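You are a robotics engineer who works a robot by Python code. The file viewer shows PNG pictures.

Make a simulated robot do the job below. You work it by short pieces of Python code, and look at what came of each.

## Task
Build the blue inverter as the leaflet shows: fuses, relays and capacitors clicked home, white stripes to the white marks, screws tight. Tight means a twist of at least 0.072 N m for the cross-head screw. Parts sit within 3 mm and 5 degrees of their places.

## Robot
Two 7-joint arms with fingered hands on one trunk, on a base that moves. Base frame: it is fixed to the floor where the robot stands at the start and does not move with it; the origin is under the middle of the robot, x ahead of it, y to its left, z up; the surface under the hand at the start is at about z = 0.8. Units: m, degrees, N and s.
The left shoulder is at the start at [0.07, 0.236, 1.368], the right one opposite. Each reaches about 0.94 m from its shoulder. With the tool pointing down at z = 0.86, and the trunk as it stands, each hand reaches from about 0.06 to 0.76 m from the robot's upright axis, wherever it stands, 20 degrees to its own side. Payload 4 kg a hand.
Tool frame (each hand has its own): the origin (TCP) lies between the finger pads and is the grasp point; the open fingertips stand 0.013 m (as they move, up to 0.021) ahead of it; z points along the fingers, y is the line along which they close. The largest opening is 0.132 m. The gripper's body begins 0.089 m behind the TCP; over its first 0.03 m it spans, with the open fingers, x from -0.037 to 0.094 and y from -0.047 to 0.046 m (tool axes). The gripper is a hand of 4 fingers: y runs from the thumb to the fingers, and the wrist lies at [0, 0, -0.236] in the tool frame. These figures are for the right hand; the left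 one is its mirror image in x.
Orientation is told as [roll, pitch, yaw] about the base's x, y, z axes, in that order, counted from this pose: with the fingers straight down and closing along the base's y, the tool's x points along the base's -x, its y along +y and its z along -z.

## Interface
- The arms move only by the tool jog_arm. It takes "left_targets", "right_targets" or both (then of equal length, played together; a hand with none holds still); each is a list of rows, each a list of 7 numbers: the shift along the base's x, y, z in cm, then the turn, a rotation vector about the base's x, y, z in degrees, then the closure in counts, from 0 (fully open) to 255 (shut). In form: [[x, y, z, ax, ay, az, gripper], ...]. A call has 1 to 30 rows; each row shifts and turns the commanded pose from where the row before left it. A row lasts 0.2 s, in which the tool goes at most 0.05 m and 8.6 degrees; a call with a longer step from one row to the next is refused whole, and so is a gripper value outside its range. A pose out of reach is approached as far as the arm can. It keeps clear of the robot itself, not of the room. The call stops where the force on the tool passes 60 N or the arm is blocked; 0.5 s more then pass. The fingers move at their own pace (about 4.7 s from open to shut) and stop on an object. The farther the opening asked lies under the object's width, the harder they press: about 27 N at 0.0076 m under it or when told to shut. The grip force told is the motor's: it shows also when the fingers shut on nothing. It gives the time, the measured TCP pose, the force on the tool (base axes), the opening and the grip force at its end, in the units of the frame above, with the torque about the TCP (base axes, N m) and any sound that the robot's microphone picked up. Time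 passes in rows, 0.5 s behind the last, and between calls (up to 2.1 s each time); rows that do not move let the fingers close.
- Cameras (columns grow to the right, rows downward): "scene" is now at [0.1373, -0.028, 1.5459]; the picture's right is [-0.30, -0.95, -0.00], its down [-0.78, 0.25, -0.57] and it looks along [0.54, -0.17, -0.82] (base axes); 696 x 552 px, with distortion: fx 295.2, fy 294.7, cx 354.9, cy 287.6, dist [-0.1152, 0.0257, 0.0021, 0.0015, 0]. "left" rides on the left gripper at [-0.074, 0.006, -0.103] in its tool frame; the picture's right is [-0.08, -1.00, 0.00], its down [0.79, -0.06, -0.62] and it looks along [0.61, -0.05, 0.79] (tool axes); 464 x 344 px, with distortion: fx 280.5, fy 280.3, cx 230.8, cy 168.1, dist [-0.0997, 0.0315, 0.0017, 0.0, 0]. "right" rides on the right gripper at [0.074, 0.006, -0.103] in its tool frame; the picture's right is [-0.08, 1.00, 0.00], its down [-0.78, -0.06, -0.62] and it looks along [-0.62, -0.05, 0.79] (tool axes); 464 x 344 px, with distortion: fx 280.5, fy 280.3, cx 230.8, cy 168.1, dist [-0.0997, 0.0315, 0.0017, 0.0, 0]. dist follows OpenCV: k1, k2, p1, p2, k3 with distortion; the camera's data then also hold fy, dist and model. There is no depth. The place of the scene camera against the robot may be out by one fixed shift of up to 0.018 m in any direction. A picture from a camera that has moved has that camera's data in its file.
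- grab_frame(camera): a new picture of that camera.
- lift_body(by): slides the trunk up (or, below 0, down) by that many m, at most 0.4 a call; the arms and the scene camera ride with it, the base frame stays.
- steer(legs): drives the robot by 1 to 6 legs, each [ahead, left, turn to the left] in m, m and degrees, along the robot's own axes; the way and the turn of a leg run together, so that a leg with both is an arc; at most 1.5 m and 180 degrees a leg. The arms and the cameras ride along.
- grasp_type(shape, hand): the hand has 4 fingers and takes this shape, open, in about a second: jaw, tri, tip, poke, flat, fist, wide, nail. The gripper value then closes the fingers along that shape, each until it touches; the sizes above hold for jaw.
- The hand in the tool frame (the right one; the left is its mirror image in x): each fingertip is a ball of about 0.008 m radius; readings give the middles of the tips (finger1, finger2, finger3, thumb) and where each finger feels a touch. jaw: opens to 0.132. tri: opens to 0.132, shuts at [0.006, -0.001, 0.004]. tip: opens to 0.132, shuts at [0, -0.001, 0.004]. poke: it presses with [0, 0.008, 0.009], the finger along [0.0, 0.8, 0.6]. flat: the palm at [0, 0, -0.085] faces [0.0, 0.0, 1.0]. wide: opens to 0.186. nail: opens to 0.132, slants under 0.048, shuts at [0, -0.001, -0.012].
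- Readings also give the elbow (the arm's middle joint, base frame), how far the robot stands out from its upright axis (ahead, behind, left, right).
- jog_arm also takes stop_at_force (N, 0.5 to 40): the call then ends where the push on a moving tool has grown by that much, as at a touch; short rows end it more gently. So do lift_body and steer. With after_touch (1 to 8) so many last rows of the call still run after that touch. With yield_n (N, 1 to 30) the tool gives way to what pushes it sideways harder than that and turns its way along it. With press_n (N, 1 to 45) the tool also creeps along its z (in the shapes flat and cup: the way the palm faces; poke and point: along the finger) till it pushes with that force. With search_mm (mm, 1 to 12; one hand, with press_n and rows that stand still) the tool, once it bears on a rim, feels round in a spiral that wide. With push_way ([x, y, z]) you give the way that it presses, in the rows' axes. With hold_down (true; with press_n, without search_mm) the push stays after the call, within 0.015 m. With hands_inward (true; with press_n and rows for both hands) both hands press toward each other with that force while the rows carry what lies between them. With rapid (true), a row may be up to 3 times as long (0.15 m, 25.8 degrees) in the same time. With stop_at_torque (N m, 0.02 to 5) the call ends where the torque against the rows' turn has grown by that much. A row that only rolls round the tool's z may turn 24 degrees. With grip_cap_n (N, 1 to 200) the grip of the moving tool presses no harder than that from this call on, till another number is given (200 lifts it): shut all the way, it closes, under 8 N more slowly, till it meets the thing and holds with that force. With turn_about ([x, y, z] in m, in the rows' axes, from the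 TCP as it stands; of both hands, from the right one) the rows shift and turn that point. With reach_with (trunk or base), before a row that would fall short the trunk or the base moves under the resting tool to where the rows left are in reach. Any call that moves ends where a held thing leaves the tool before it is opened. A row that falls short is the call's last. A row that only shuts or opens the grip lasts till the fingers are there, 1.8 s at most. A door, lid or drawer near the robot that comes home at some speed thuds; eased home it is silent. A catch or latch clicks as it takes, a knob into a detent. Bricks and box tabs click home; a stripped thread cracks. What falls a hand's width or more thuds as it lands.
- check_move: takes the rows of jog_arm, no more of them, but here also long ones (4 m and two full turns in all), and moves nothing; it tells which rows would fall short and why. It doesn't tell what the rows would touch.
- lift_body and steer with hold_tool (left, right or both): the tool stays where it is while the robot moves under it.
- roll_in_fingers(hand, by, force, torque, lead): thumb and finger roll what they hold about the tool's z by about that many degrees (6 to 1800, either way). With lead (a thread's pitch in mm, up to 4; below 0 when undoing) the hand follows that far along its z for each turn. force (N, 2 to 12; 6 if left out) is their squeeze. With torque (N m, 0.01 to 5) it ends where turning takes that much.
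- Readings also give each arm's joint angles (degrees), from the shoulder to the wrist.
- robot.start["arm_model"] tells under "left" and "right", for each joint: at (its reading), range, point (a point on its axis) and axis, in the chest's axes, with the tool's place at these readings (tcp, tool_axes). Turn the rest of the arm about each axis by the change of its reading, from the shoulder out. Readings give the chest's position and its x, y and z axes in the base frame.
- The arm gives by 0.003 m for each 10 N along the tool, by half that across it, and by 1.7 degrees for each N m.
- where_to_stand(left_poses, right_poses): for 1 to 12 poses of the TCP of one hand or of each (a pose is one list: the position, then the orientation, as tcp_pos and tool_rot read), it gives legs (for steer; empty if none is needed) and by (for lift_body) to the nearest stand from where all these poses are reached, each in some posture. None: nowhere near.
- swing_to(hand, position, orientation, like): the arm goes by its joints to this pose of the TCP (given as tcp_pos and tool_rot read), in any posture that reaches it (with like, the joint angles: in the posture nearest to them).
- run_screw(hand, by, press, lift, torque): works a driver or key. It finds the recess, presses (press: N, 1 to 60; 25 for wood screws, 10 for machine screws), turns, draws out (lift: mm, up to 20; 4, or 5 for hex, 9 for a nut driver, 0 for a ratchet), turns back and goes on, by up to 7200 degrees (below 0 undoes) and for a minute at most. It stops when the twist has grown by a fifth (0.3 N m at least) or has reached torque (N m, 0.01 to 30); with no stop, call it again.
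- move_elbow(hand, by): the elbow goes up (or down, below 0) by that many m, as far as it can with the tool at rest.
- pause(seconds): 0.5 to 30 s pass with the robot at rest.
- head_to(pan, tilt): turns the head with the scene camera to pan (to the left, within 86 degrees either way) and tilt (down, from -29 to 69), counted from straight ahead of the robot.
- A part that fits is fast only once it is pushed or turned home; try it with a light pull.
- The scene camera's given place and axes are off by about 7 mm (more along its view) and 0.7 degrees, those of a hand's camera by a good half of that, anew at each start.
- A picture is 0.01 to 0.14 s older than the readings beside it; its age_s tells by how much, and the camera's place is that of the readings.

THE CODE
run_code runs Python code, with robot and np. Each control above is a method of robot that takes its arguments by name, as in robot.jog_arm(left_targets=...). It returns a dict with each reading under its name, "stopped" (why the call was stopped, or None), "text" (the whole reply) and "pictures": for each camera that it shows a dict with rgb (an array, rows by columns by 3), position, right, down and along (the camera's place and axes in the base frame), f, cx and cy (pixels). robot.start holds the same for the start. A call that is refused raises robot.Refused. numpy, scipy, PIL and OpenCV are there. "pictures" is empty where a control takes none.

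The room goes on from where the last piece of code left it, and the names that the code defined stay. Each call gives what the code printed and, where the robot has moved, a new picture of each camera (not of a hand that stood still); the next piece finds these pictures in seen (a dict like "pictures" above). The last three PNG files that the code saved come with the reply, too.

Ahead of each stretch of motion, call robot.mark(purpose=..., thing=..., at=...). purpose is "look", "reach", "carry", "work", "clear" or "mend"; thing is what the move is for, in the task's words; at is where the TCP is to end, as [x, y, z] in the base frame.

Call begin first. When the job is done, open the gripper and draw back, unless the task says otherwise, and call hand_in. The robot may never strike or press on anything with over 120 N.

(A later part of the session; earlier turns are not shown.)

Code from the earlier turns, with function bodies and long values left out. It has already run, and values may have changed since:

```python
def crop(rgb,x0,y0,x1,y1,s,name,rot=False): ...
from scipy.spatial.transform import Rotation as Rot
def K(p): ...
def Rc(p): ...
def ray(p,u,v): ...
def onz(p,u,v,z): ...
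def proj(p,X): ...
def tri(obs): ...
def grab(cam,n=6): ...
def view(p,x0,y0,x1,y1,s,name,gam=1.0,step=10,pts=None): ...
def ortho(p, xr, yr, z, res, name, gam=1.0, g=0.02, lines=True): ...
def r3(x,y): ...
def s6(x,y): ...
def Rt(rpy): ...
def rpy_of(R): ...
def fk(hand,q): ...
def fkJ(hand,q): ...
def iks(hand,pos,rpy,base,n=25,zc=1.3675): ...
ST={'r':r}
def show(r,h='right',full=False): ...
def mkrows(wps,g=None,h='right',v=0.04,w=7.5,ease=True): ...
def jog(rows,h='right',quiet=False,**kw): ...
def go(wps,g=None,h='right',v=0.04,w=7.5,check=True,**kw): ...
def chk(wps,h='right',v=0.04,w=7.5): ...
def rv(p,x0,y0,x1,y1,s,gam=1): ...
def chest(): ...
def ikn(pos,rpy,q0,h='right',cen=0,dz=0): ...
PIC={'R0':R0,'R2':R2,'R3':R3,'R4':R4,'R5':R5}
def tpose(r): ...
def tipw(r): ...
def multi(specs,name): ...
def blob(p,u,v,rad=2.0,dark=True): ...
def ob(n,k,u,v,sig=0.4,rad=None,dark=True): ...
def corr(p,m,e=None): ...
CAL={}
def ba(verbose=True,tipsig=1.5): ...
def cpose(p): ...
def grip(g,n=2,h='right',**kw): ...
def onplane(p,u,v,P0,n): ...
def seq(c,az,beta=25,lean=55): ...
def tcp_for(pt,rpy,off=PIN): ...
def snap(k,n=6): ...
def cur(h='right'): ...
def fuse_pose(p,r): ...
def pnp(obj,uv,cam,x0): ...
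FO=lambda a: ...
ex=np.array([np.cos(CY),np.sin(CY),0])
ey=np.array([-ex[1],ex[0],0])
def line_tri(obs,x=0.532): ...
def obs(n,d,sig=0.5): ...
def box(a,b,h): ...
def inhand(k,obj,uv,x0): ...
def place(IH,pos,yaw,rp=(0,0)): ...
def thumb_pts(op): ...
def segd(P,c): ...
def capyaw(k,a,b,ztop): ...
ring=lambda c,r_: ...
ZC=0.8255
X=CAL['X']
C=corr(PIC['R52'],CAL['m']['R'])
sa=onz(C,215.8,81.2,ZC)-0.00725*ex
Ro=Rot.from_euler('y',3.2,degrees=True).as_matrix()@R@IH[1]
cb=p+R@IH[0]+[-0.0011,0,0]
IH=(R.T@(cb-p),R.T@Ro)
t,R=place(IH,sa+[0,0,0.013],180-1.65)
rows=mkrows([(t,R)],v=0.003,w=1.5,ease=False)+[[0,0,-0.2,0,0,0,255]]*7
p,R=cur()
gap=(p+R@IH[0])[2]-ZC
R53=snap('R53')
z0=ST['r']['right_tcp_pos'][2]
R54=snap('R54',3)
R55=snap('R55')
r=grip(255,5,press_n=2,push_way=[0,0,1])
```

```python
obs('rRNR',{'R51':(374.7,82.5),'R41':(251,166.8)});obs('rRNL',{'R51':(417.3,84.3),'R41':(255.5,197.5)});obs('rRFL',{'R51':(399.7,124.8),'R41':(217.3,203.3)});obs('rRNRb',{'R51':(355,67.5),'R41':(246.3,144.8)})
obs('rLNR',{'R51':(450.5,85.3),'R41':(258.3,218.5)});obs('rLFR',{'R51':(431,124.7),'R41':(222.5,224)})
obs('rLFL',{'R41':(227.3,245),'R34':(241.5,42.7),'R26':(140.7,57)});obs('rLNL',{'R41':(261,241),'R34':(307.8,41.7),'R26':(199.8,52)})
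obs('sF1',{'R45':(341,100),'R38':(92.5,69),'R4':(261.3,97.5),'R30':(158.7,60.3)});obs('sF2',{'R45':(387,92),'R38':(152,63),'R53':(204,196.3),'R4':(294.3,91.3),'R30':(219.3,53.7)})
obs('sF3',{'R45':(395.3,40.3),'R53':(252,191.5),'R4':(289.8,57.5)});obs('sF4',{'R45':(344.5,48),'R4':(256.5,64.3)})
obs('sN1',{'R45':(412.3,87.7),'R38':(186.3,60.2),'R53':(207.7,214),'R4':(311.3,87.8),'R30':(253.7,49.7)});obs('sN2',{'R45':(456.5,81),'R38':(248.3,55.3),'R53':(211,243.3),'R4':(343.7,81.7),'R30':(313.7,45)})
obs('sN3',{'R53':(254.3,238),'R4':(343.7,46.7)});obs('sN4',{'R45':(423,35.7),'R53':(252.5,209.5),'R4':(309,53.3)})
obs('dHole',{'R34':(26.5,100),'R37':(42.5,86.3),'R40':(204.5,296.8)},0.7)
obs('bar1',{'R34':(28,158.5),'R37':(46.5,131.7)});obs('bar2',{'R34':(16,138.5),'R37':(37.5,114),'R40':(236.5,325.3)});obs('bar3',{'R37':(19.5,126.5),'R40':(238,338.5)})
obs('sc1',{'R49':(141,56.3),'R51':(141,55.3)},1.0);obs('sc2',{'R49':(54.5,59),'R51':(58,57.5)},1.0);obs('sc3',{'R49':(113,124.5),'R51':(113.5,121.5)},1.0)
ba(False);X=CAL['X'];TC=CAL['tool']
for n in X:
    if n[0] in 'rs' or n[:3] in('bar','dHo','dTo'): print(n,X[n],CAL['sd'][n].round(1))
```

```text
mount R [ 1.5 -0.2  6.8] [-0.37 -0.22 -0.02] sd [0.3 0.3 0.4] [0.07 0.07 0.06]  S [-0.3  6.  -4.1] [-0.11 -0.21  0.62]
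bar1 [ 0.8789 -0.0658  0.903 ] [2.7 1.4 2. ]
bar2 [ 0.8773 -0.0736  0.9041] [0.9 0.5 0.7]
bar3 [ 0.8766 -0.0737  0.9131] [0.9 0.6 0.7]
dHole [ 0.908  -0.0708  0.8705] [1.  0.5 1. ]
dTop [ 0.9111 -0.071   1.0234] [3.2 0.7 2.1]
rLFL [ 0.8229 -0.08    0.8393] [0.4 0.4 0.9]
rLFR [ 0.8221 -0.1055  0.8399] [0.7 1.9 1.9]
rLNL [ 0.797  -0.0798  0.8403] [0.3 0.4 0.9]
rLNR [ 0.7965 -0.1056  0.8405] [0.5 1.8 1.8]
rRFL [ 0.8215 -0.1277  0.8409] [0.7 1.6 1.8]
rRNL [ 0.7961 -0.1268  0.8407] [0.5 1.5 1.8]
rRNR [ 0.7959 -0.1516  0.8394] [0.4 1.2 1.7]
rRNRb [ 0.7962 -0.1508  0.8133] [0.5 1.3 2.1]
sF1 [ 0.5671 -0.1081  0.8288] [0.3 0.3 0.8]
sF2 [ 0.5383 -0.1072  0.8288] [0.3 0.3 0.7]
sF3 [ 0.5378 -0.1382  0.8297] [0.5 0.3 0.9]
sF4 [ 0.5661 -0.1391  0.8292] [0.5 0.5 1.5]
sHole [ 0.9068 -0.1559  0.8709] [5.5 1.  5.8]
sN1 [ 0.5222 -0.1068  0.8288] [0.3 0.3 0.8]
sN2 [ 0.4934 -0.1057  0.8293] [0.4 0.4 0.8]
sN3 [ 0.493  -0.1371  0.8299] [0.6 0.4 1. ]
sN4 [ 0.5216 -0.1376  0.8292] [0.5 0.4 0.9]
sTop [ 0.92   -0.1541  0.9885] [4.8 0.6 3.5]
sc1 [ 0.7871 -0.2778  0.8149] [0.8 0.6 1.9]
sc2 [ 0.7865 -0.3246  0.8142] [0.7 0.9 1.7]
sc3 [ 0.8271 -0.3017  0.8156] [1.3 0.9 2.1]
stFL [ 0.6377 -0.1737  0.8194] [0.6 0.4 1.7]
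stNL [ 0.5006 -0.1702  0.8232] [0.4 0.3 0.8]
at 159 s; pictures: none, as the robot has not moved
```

```python
p,R=cur()
robot.mark(purpose="clear",thing="capacitor",at=[0.6,-0.13,0.925])
r=grip(197,1,quiet=True)
r=go([((p[0],p[1]-0.001,0.89),None),((0.60,-0.13,0.925),(4,0,168))],quiet=True)
R56=snap('R56')
robot.mark(purpose="reach",thing="relay",at=[0.809,-0.0927,0.836])
r=show(robot.grasp_type(shape='tip',hand='right'))
o=(3,0,89.2);t=tcp_for((0.8096,-0.0927,0.862),o)
r=go([((0.72,-0.115,0.93),(3,0,115)),((0.79,-0.098,0.91),o),(t,o)],g=184,w=6)
R57=snap('R57');print(r['right_fingertips'])
view(R56,0,0,464,260,3,'a.png',gam=0.6,step=20)
view(R57,150,40,310,190,7,'b.png',gam=0.6,pts=[X[n] for n in X if n[:2]=='rL'])
```

```text
R56 pose [ 0.5994 -0.1303  0.925 ] [  4.1   -0.09 167.62] cam-tcp [1.5 0.  0.9]
time: 164.0 | tcp_pos: [0.5993, -0.1302, 0.9248] | tool_rot: [4.2, 0.0, 167.7] | force: [-0.3, -0.1, 0.5] | ft_torque: [-0.02, -0.04, 0.01] | opening: 0.1314 | grip_force: 0.0 | joint angles: [82.3, 74.1, -107.6, 121.2, -73.5, -15.5, -101.8] | elbow: [0.5054, -0.3496, 1.3396] | chest position: [0.1353, 0.1112, 1.3677] | STOP: None
time: 167.7 | tcp_pos: [0.8078, -0.0918, 0.8671] | tool_rot: [3.2, 0.2, 89.3] | force: [0.7, 0.3, -0.9] | ft_torque: [0.03, 0.0, -0.01] | opening: 0.0368 | grip_force: 0.0 | joint angles: [75.3, 46.2, -101.0, 61.6, -68.6, 2.8, -52.7] | elbow: [0.5915, -0.2145, 1.2981] | right joints allow a turn about the tool's z of: [240.0, -140.0] | chest position: [0.1365, 0.1112, 1.3682] | STOP: None
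R57 pose [ 0.8079 -0.0919  0.8669] [ 3.22  0.19 89.35] cam-tcp [ 0.5 -0.4 -1.5]
[[0.0221, 0.1006, -0.0114], [-0.0005, 0.026, 0.0055], [-0.0225, 0.1009, -0.0111], [-0.0007, -0.0282, 0.0035]]
at 168 s; pictures: scene, right, a.png, b.png
```

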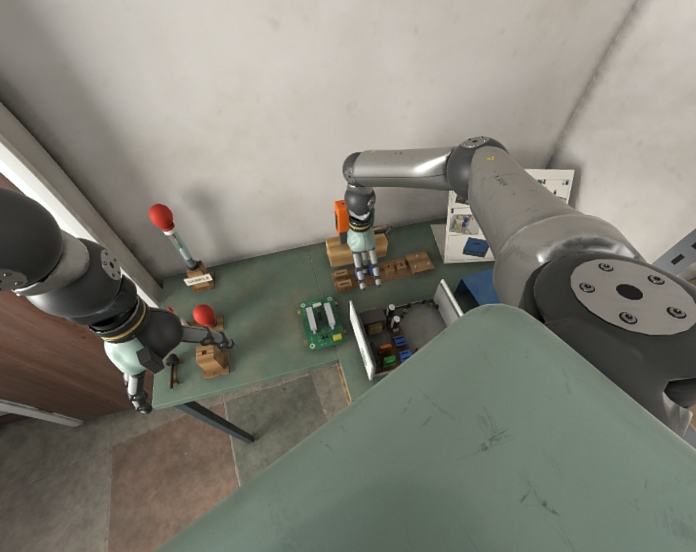

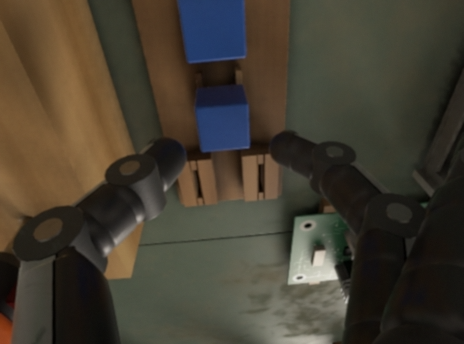

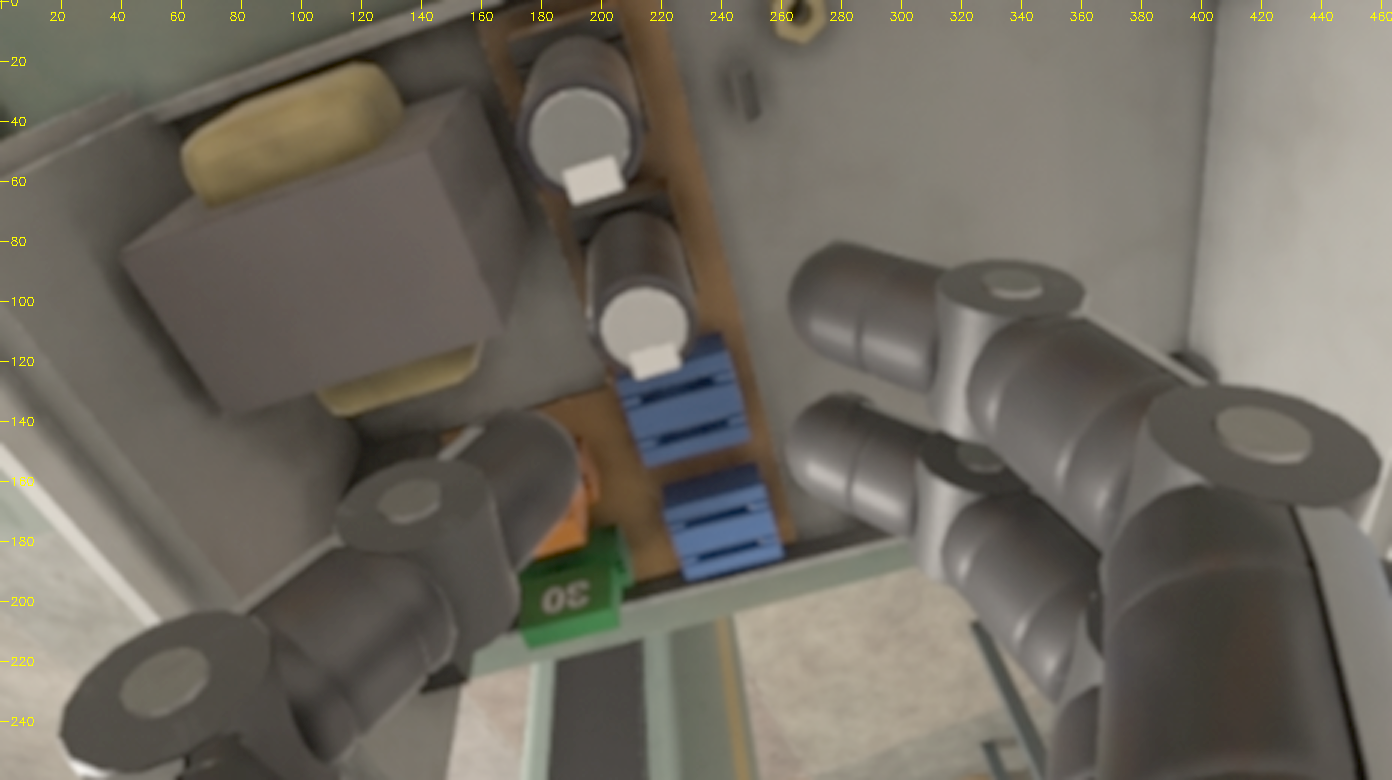

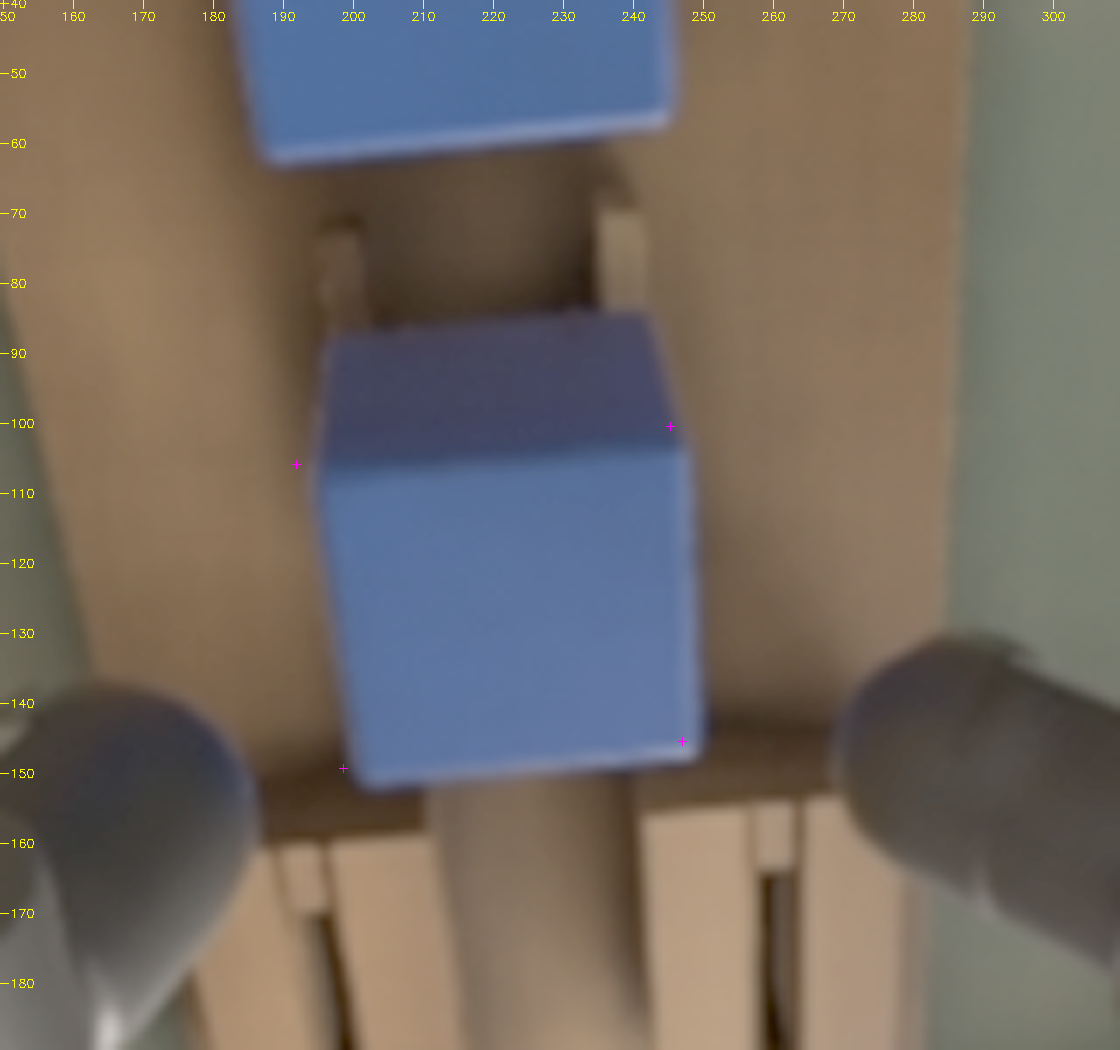

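```python
Q=np.array([onz(R57,*a,0.840) for a in [(193.8,107.3),(248.3,103),(200.2,153.2),(250.3,148.7)]]);cq=Q.mean(0);print(Q,cq)
t=tcp_for((cq[0],cq[1],0.831),o)
r=go([(t+[0,0,0.02],o),(t,o)],v=0.012)
R58=snap('R58',4)
r=grip(255,2,grip_cap_n=5);print(r['right_fingertips'])
robot.mark(purpose="carry",thing="relay",at=[0.507,-0.122,0.85])
r=jog([[0,0,0.4,0,0,0,255],[0,0,0.7,0,0,0,255],[-0.1,0,1.0,0,0,0,255],[-0.3,0,1.3,0,0,0,255]])
R59=snap('R59',6)
multi([(R58,180,90,275,195,7,0.6),(R59,180,90,275,195,7,0.6)],'a.png')
```

```text
[[ 0.8213 -0.1047  0.84  ]
 [ 0.795  -0.1038  0.84  ]
 [ 0.8223 -0.0778  0.84  ]
 [ 0.7953 -0.0773  0.84  ]] [ 0.8085 -0.0909  0.84  ]
time: 168.9 | tcp_pos: [0.8086, -0.0911, 0.8335] | tool_rot: [2.9, 0.2, 89.3] | force: [-0.5, 0.4, 0.5] | ft_torque: [0.01, -0.11, -0.03] | opening: 0.0369 | grip_force: 0.0 | touch: [-, -, -, [0.0004, -0.0638, -0.0391]] | joint angles: [72.1, 43.7, -101.6, 57.1, -65.1, 3.3, -54.2] | elbow: [0.5927, -0.2031, 1.2779] | right joints allow a turn about the tool's z of: [250.0, -140.0] | chest position: [0.136, 0.1112, 1.3682] | STOP: None
R58 pose [ 0.8085 -0.0913  0.8335] [ 2.92  0.2  89.3 ] cam-tcp [-0.4 -1.6  0. ]
time: 170.6 | tcp_pos: [0.8088, -0.0911, 0.8332] | tool_rot: [2.9, 0.2, 89.3] | force: [0.5, 0.4, -0.2] | mean force: [-0.03, 0.09, 0.18] | ft_torque: [0.0, 0.04, 0.0] | opening: 0.0218 | grip_force: 4.8 | touch: [-, [0.0002, 0.0139, 0.0051], -, [0.0001, -0.013, 0.0038]] | joint angles: [72.1, 43.7, -101.7, 57.0, -65.1, 3.4, -54.2] | elbow: [0.592, -0.2007, 1.2794] | right joints allow a turn about the tool's z of: [250.0, -140.0] | chest position: [0.1362, 0.1111, 1.3682] | STOP: None
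[[0.023, 0.0913, -0.0033], [0.0005, 0.0193, 0.0046], [-0.0229, 0.0892, -0.0013], [0.0001, -0.0208, 0.0036]]
time: 171.9 | tcp_pos: [0.8046, -0.0915, 0.8677] | tool_rot: [2.9, 0.2, 89.3] | force: [0.4, 0.4, -0.8] | ft_torque: [0.03, 0.0, -0.03] | opening: 0.0218 | grip_force: 4.7 | touch: [-, [0.0001, 0.0133, 0.0054], -, [-0.0003, -0.0126, 0.0047]] | joint angles: [76.4, 47.1, -102.6, 64.0, -67.8, 3.0, -51.1] | elbow: [0.5912, -0.2219, 1.3016] | right joints allow a turn about the tool's z of: [230.0, -140.0] | chest position: [0.136, 0.1109, 1.3682] | STOP: None
R59 pose [ 0.8047 -0.0918  0.8676] [ 2.96  0.18 89.35] cam-tcp [ 0.4 -1.8 -0.8]
at 172 s; pictures: scene, right, a.png
```

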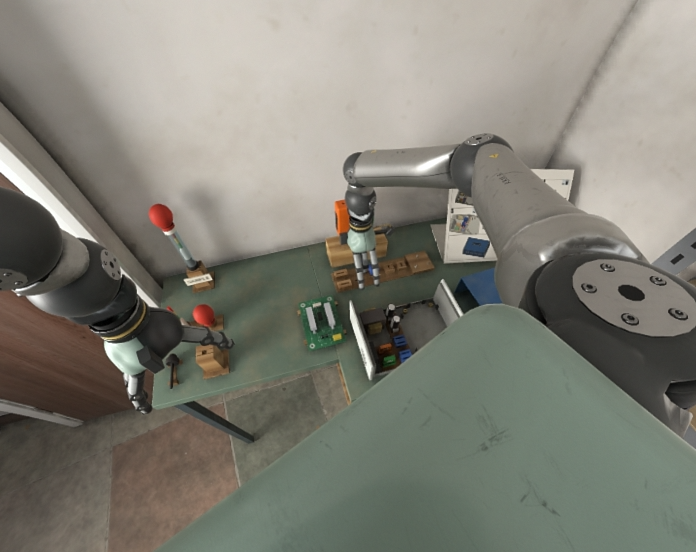

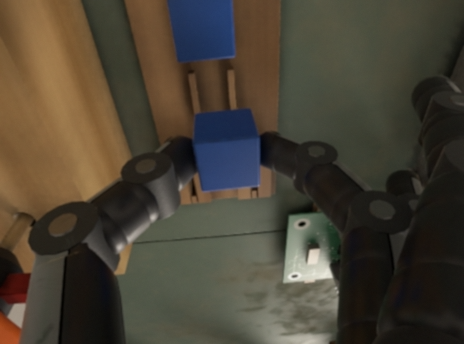

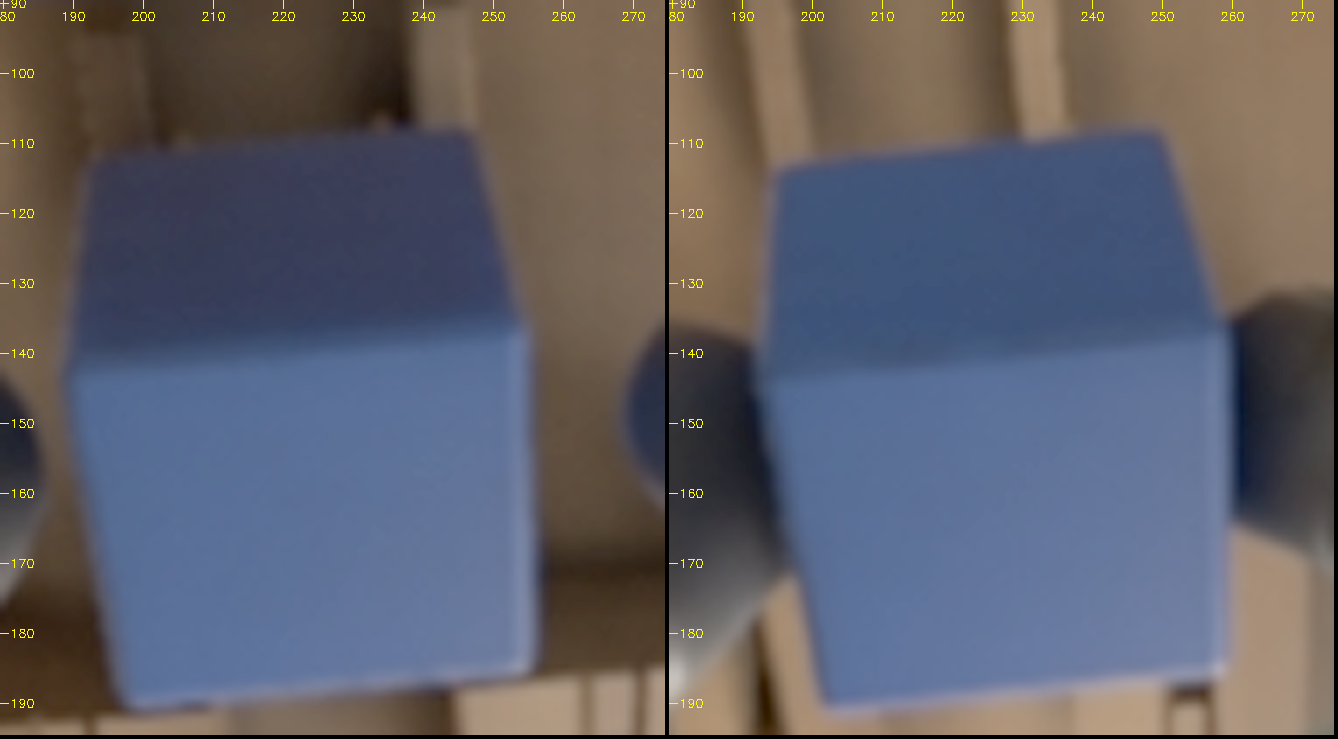

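```python
RL=box(0.0131,0.0131,0.025)
inhand('R58',RL,[(188.3,142.3),(255.3,135.7),(196.3,191.8),(256.8,186.3),(192.5,111.8),(247.3,107.8)],[0.8085,-0.091,0.815,0,0,0])
IH=inhand('R59',RL,[(192,143.5),(259.8,136.3),(201.2,192),(259.8,186.3),(194.7,113.3),(250,107.8)],[0.805,-0.091,0.85,0,0,0])
SN=np.mean([X['sN%d'%i] for i in (1,2,3,4)],0);SF=np.mean([X['sF%d'%i] for i in (1,2,3,4)],0);ZR=0.8288;print(SN,SF)
t,R=place(IH,SN+[0,0,0.02],-1.65);print(t,rpy_of(R))
wp=[((0.79,-0.097,0.915),None),((0.72,-0.11,0.925),R),((0.545,t[1],0.92),R),(t+[0,0,0.022],R),(t,R)]
r=go(wp,v=0.03)
R60=snap('R60')
view(R60,120,65,290,200,8,'a.png',gam=0.55,pts=[X['sN%d'%i] for i in (1,2,3,4)])
```

```text
R58 obj [ 0.81   -0.0916  0.8137] [-0.6 -0.4 -1.5] rms 0.63 in tool [ 0.0001 -0.0024  0.0197]
R59 obj [ 0.8049 -0.0915  0.8475] [-1.2 -1.3 -1. ] rms 0.35 in tool [-0.0003 -0.0012  0.02  ]
[ 0.5075 -0.1218  0.8293] [ 0.5523 -0.1231  0.8291]
[ 0.5078 -0.1225  0.8694] [ 4.2557 -1.0007 88.7179]
time: 175.2 | tcp_pos: [0.5069, -0.1223, 0.87] | tool_rot: [4.3, -1.2, 88.0] | force: [0.5, 0.2, -0.9] | ft_torque: [0.05, -0.02, 0.0] | opening: 0.0218 | grip_force: 5.0 | touch: [-, [0.0004, 0.0128, 0.0054], -, [0.0008, -0.0132, 0.0039]] | joint angles: [65.7, 79.1, -106.0, 127.4, -59.6, -22.5, -26.5] | elbow: [0.4695, -0.3726, 1.3205] | right joints allow a turn about the tool's z of: [200.0, -140.0] | chest position: [0.1354, 0.1107, 1.368] | STOP: None
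R60 pose [ 0.5071 -0.1224  0.8701] [ 4.32 -1.28 88.15] cam-tcp [ 1.1 -0.9  0.6]
at 175 s; pictures: scene, right, a.png
```

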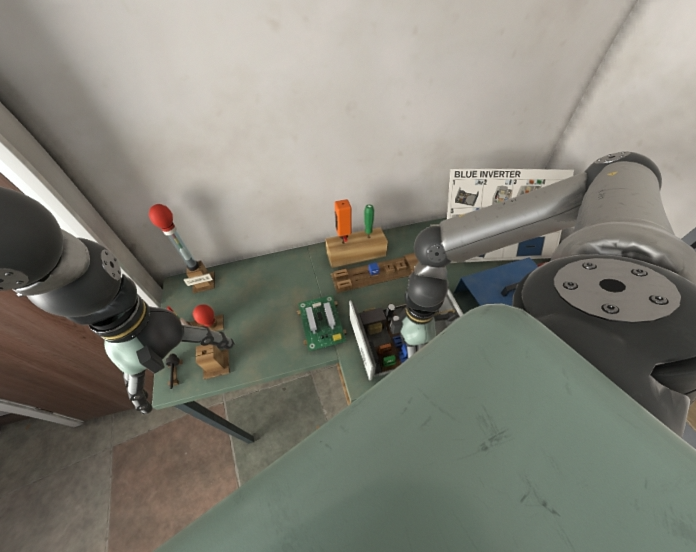

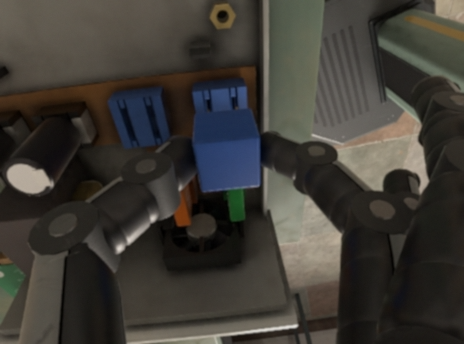

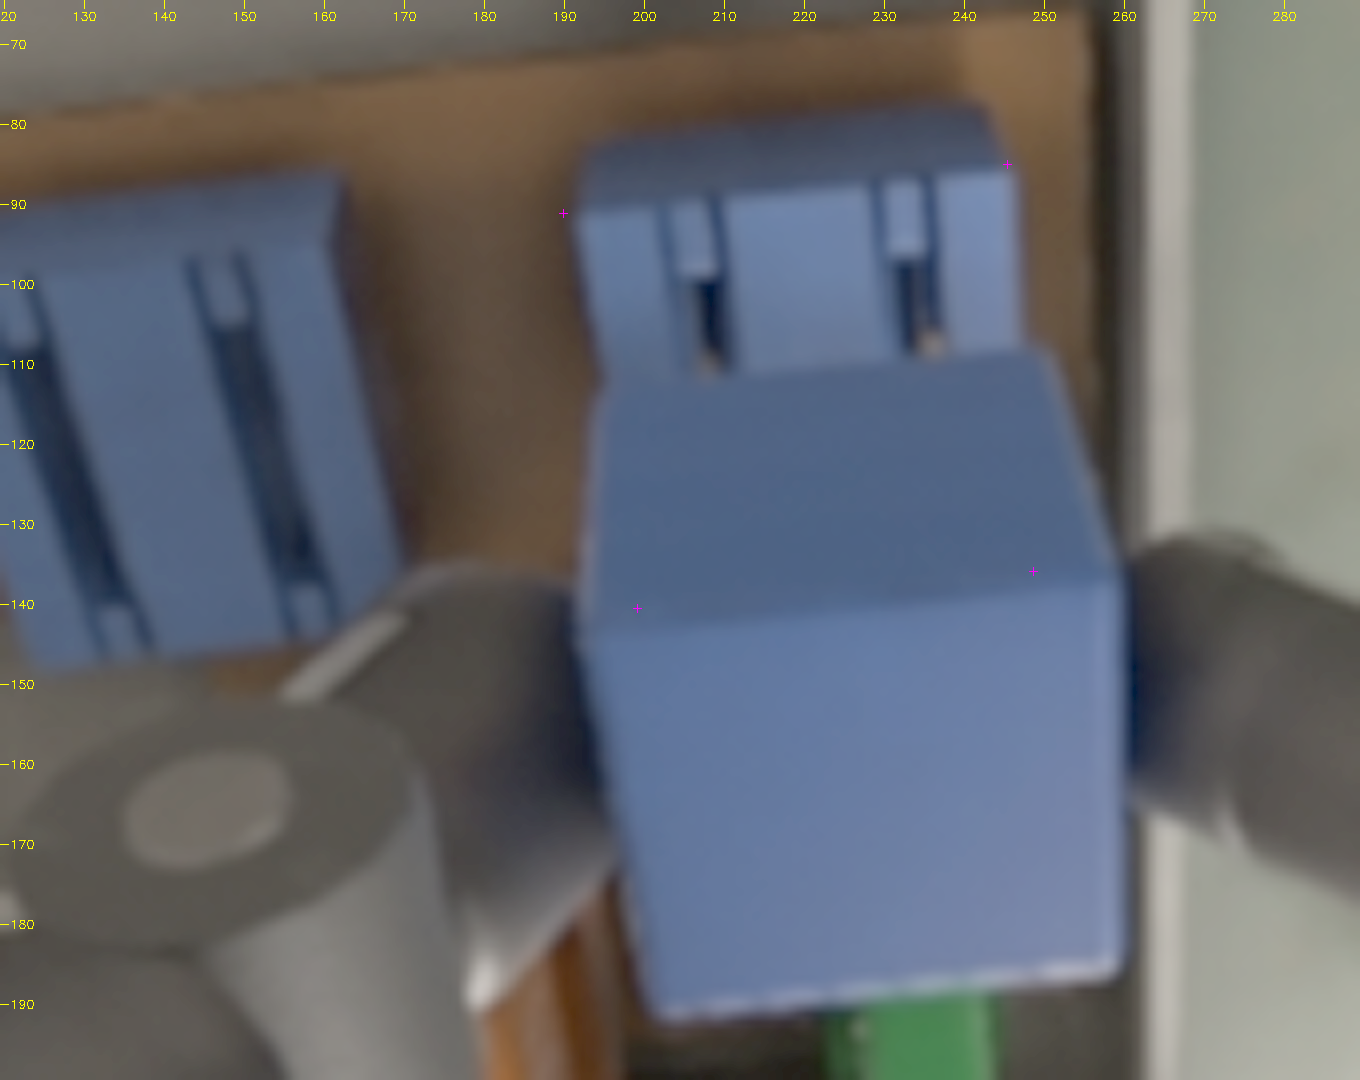

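```python
C=R60
sn=np.mean([onz(C,*a,ZR) for a in [(191.2,91.3),(246.6,85.4)]],0)+ey*0.0156
p,R=cpose(PIC['R60']);fb=p+R@IH[0];d=(sn-fb)*100;print(sn,fb,d,'blades',[onplane(C,*a,fb-0.0095*ey,ey) for a in [(208.2,108.5),(235.8,105.5)]],'slot ends',[onz(C,*a,ZR) for a in [(207,99),(233,96.5)]])
r=jog([[d[0]/2,d[1]/2,-0.3,0,0,0.25,255]]*2+[[0,0,-0.2,0,0,0,255]]*7,stop_at_force=3)
p,R=cur();gap=(p+R@IH[0])[2]-ZR;print('gap',gap)
R61=snap('R61',4)
view(R61,175,75,275,200,8,'a.png',gam=0.55)
```

```text
[ 0.5071 -0.1213  0.8288] [ 0.5068 -0.1217  0.85  ] [ 0.0298  0.0404 -2.1231] blades [array([ 0.5133, -0.1314,  0.8391]), array([ 0.4994, -0.131 ,  0.8391])] slot ends [array([ 0.5137, -0.1318,  0.8288]), array([ 0.4999, -0.1312,  0.8288])]
time: 177.4 | tcp_pos: [0.5074, -0.1214, 0.8561] | tool_rot: [4.5, -1.4, 88.7] | force: [-0.7, 0.7, 1.2] | ft_torque: [-0.01, 0.01, -0.04] | opening: 0.0218 | grip_force: 5.3 | touch: [-, [-0.0004, 0.0131, 0.005], -, [-0.0005, -0.0128, 0.003]] | joint angles: [63.9, 77.7, -106.5, 125.1, -57.3, -23.0, -28.5] | elbow: [0.4756, -0.3662, 1.3147] | right joints allow a turn about the tool's z of: [200.0, -140.0] | chest position: [0.135, 0.1109, 1.368] | stopped in row 8 (right hand): the force on the tool changed by as much as was asked; the commanded pose now lies on the row's line, as far along as the tool got | STOP: stopped in row 8 (right hand): the force on the tool changed by as much as was asked; the commanded pose now lies on the row's line, as far along as the tool got
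gap 0.007275505965970042
R61 pose [ 0.5075 -0.1216  0.8561] [ 4.46 -1.35 88.71] cam-tcp [ 0.3 -1.2  0.2]
at 177 s; pictures: scene, right, a.png
```

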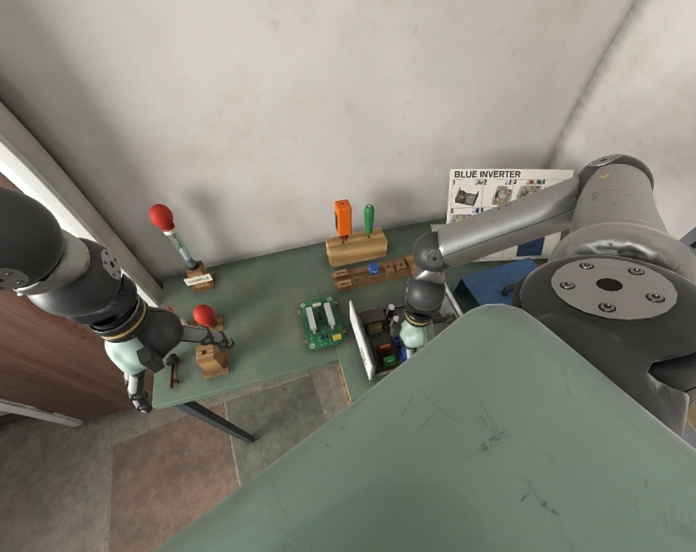

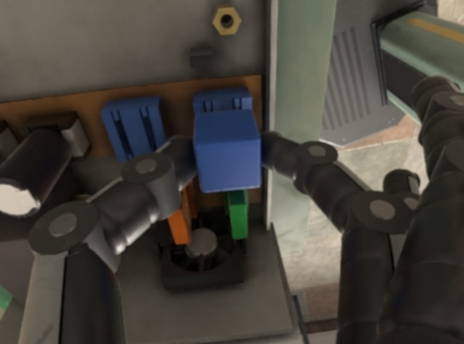

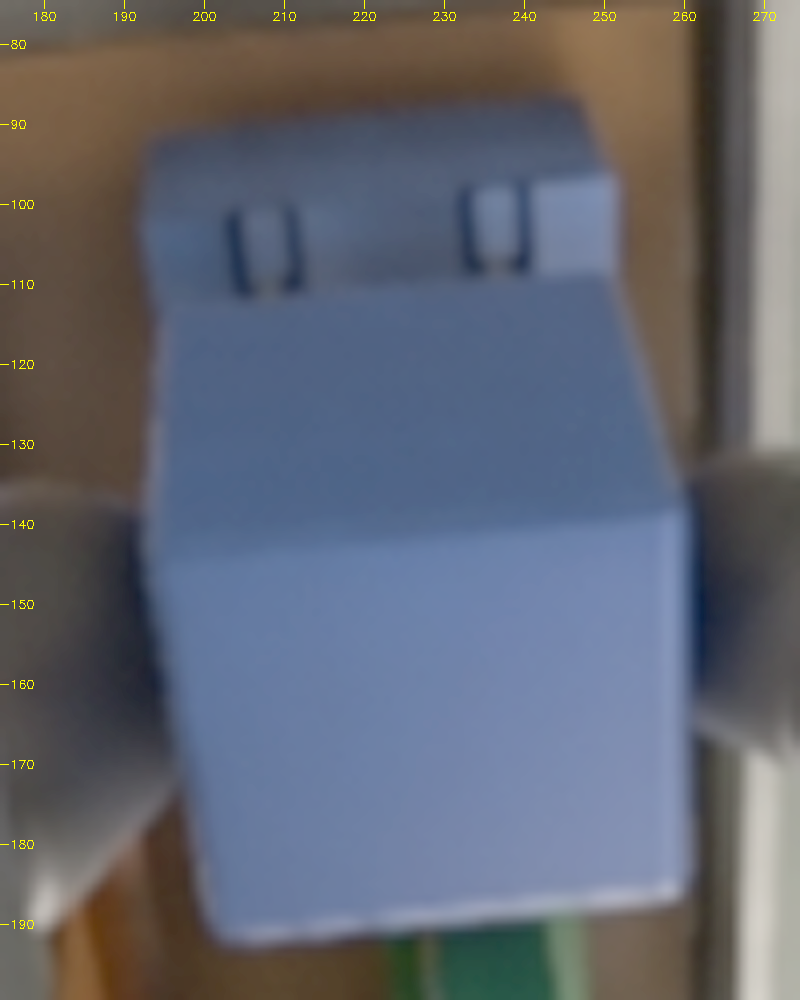

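```python
robot.mark(purpose="work",thing="relay",at=[0.5074,-0.1214,0.848])
r=grip(255,4,press_n=9,push_way=[0,0,-1],grip_cap_n=12)
if not r['stopped']: r=grip(255,9,press_n=18,push_way=[0,0,-1],grip_cap_n=20)
p,R=cur();print((p+R@IH[0])[2]-ZR,r['right_fingertips'])
R62=snap('R62',4)
view(R62,175,75,275,205,8,'a.png',gam=0.55)
```

```text
time: 178.3 | tcp_pos: [0.5083, -0.121, 0.8538] | tool_rot: [4.3, -1.5, 88.7] | force: [-1.4, 0.9, 7.1] | mean force: [-0.15, 0.8, 4.37] | ft_torque: [-0.02, 0.01, 0.01] | opening: 0.0229 | grip_force: 11.2 | touch: [-, [0.0003, 0.0127, 0.0033], -, [0.0006, -0.0131, 0.0033]] | joint angles: [63.7, 77.5, -106.6, 124.8, -56.8, -23.1, -28.8] | elbow: [0.4759, -0.3658, 1.3182] | right joints allow a turn about the tool's z of: [200.0, -140.0] | chest position: [0.135, 0.1111, 1.3679] | STOP: None
time: 180.6 | tcp_pos: [0.5073, -0.1206, 0.8461] | tool_rot: [4.2, -1.4, 88.9] | force: [0.4, 0.9, 11.2] | mean force: [0.22, 0.62, 12.26] | ft_torque: [-0.01, -0.01, -0.02] | opening: 0.0229 | grip_force: 20.7 | touch: [-, [0.0003, 0.0132, 0.004], -, [0.0004, -0.0122, 0.0035]] | joint angles: [62.7, 76.8, -106.8, 123.7, -55.5, -23.6, -29.6] | elbow: [0.4772, -0.3662, 1.3101] | right joints allow a turn about the tool's z of: [200.0, -140.0] | chest position: [0.1347, 0.1111, 1.3678] | STOP: None
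-0.002825911771576206 [[0.0236, 0.0779, 0.0036], [0.0009, 0.0183, 0.0036], [-0.023, 0.0779, 0.003], [0.0005, -0.019, 0.0026]]
R62 pose [ 0.5076 -0.1207  0.846 ] [ 4.22 -1.4  88.86] cam-tcp [ 2.1 -1.  -0.5]
at 181 s; pictures: scene, right, a.png
```

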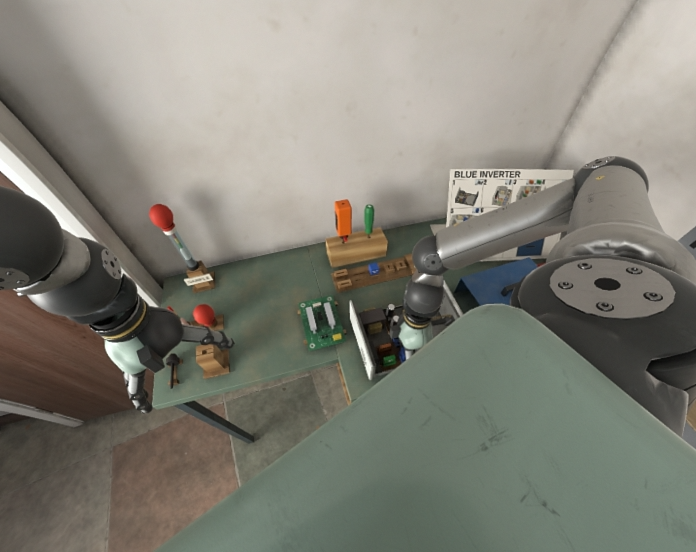

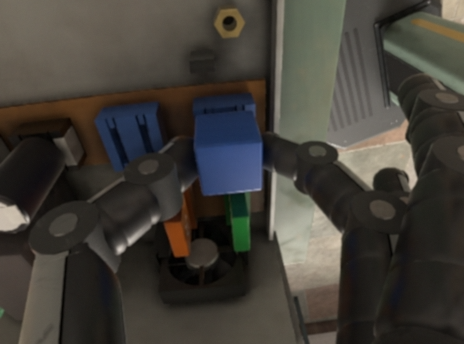

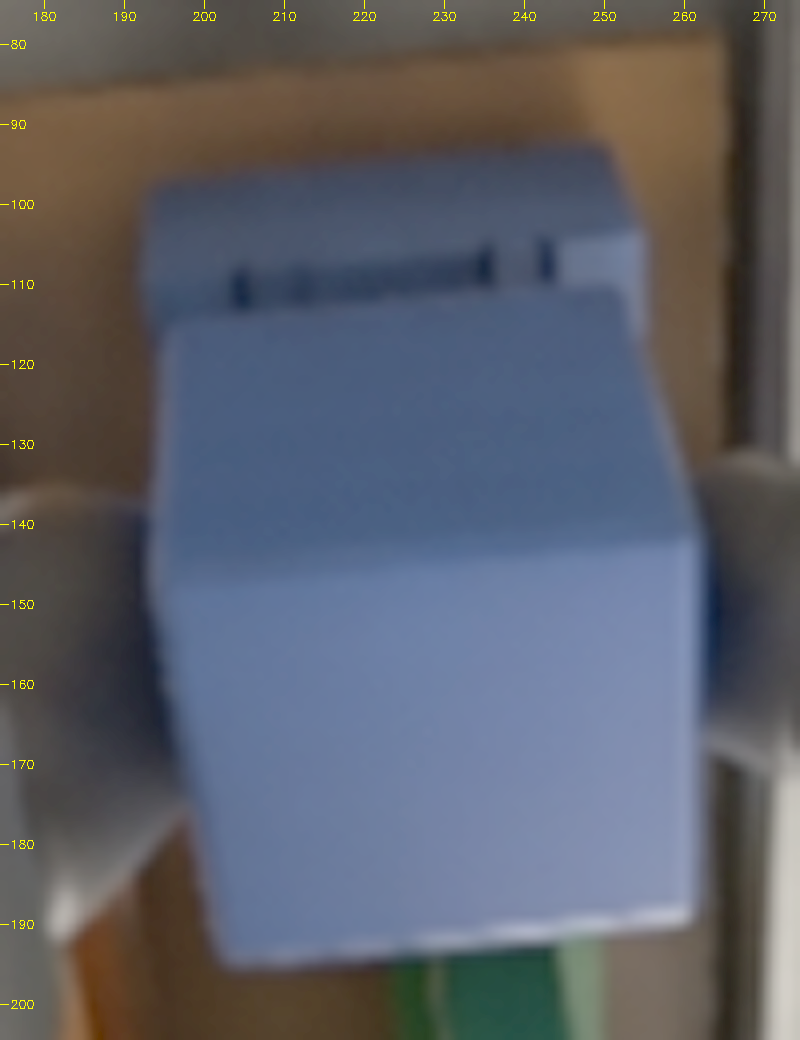

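```python
r=grip(255,5,press_n=18,push_way=[0,0,-1])
R63=snap('R63',4)
view(R63,175,75,275,205,8,'a.png',gam=0.55)
```

```text
time: 181.8 | tcp_pos: [0.5081, -0.1211, 0.8449] | tool_rot: [4.3, -1.6, 88.8] | force: [-1.1, -0.9, 16.6] | mean force: [0.05, -0.1, 14.96] | ft_torque: [0.0, -0.03, -0.01] | opening: 0.0228 | grip_force: 19.7 | touch: [-, [0.0, 0.0138, 0.0041], -, [0.0001, -0.0115, 0.003]] | joint angles: [62.5, 76.6, -106.9, 123.4, -55.2, -23.6, -29.8] | elbow: [0.4777, -0.3634, 1.3097] | right joints allow a turn about the tool's z of: [200.0, -140.0] | chest position: [0.1341, 0.1115, 1.368] | heard: snap | STOP: None
R63 pose [ 0.5081 -0.1213  0.8448] [ 4.28 -1.47 88.83] cam-tcp [-0.1 -1.4 -0.6]
at 182 s; pictures: scene, a.png
```

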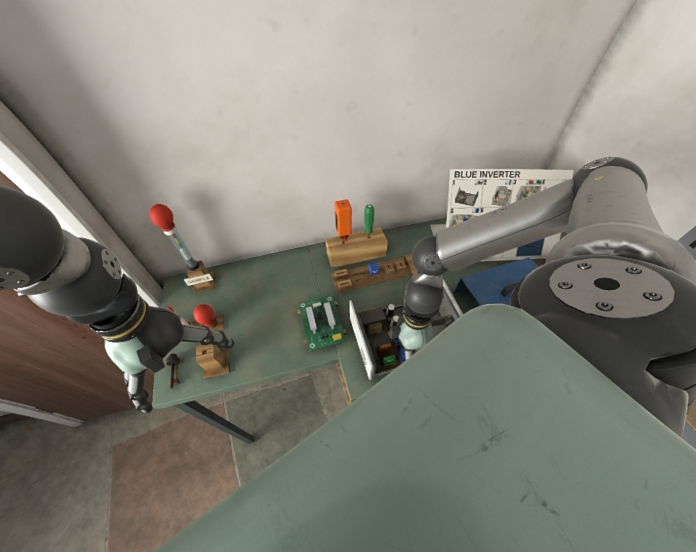

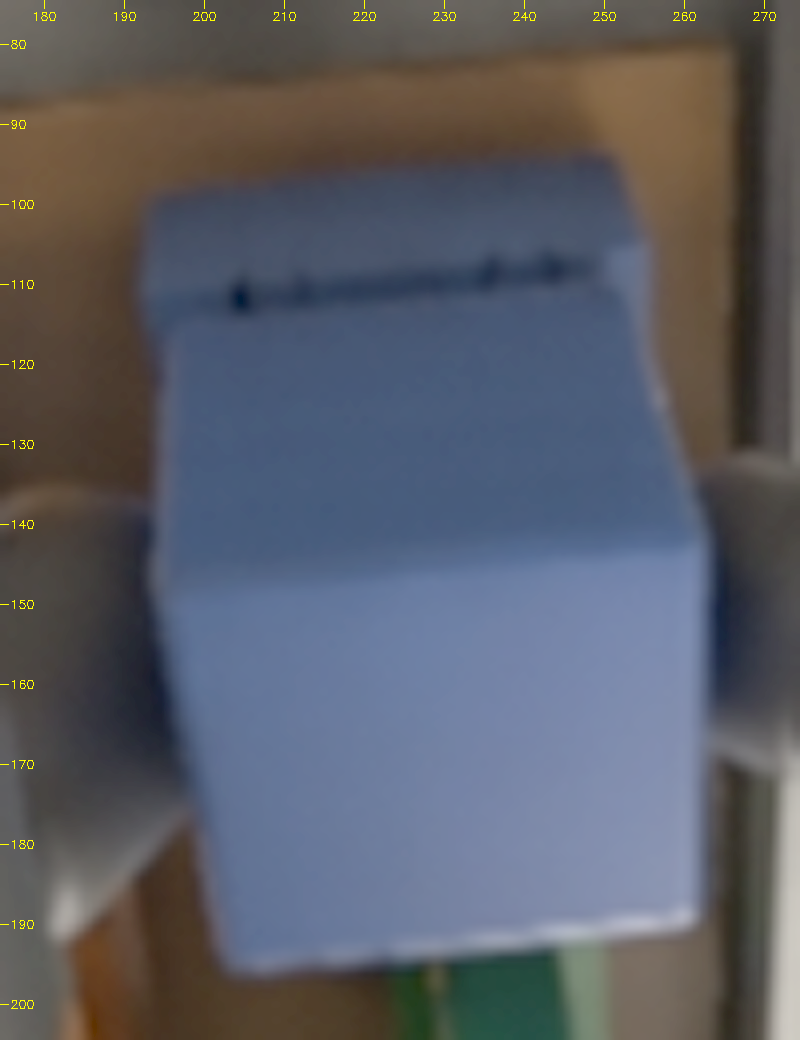

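```python
r=grip(255,5,press_n=2,push_way=[0,0,1])
p,R=cur();assert p[2]<0.851
robot.mark(purpose="clear",thing="relay",at=[0.51,-0.122,0.89])
r=grip(184,1,quiet=True)
robot.mark(purpose="reach",thing="relay",at=[0.808,-0.14,0.835])
o=(3,14,179.2);t=tcp_for((0.8085,-0.139,0.862),o)
wp=[((p[0]+0.002,p[1],0.89),None),((0.60,-0.13,0.935),(3,4,115)),((0.77,-0.139,0.915),(3,14,174)),(t,o)]
chk(wp+[(t-[0,0,0.03],None),((0.78,-0.13,0.92),None),((0.552,-0.123,0.91),None),((0.552,-0.123,0.845),None)],w=8)
r=go(wp,w=8)
R64=snap('R64')
view(R64,150,40,310,190,7,'b.png',gam=0.6,pts=[X[n] for n in X if n[:2]=='rR'])
```

```text
time: 183.0 | tcp_pos: [0.5073, -0.1222, 0.8472] | tool_rot: [4.4, -1.4, 88.7] | force: [-1.4, 1.7, -4.1] | mean force: [-0.31, 1.99, -2.08] | ft_torque: [-0.01, -0.03, 0.02] | opening: 0.0209 | grip_force: 19.9 | touch: [-, [0.0001, 0.0124, 0.0055], -, [0.0005, -0.0128, 0.0032]] | joint angles: [62.5, 77.0, -106.5, 123.9, -55.8, -23.6, -29.4] | elbow: [0.4774, -0.3656, 1.3103] | right joints allow a turn about the tool's z of: [200.0, -140.0] | chest position: [0.1353, 0.111, 1.3672] | STOP: None
28 every row is in reach
right fingertips at the last pose, as now bent (base frame): [[0.569, -0.224, 0.867], [0.552, -0.149, 0.842], [0.524, -0.225, 0.856], [0.553, -0.095, 0.84]]
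time: 189.2 | tcp_pos: [0.8071, -0.14, 0.8659] | tool_rot: [3.1, 14.1, 179.6] | force: [-0.1, -1.1, -0.8] | ft_torque: [-0.01, -0.01, -0.03] | opening: 0.0364 | grip_force: 0.0 | joint angles: [73.1, 61.6, -101.9, 85.1, -54.1, -17.7, -137.9] | elbow: [0.5452, -0.2988, 1.3049] | right joints allow a turn about the tool's z of: [330.0, -40.0] | chest position: [0.1355, 0.1109, 1.3671] | STOP: None
R64 pose [ 0.8074 -0.1403  0.8662] [  3.06  14.12 179.58] cam-tcp [ 1.8 -2.2  2.3]
at 189 s; pictures: scene, right, b.png
```

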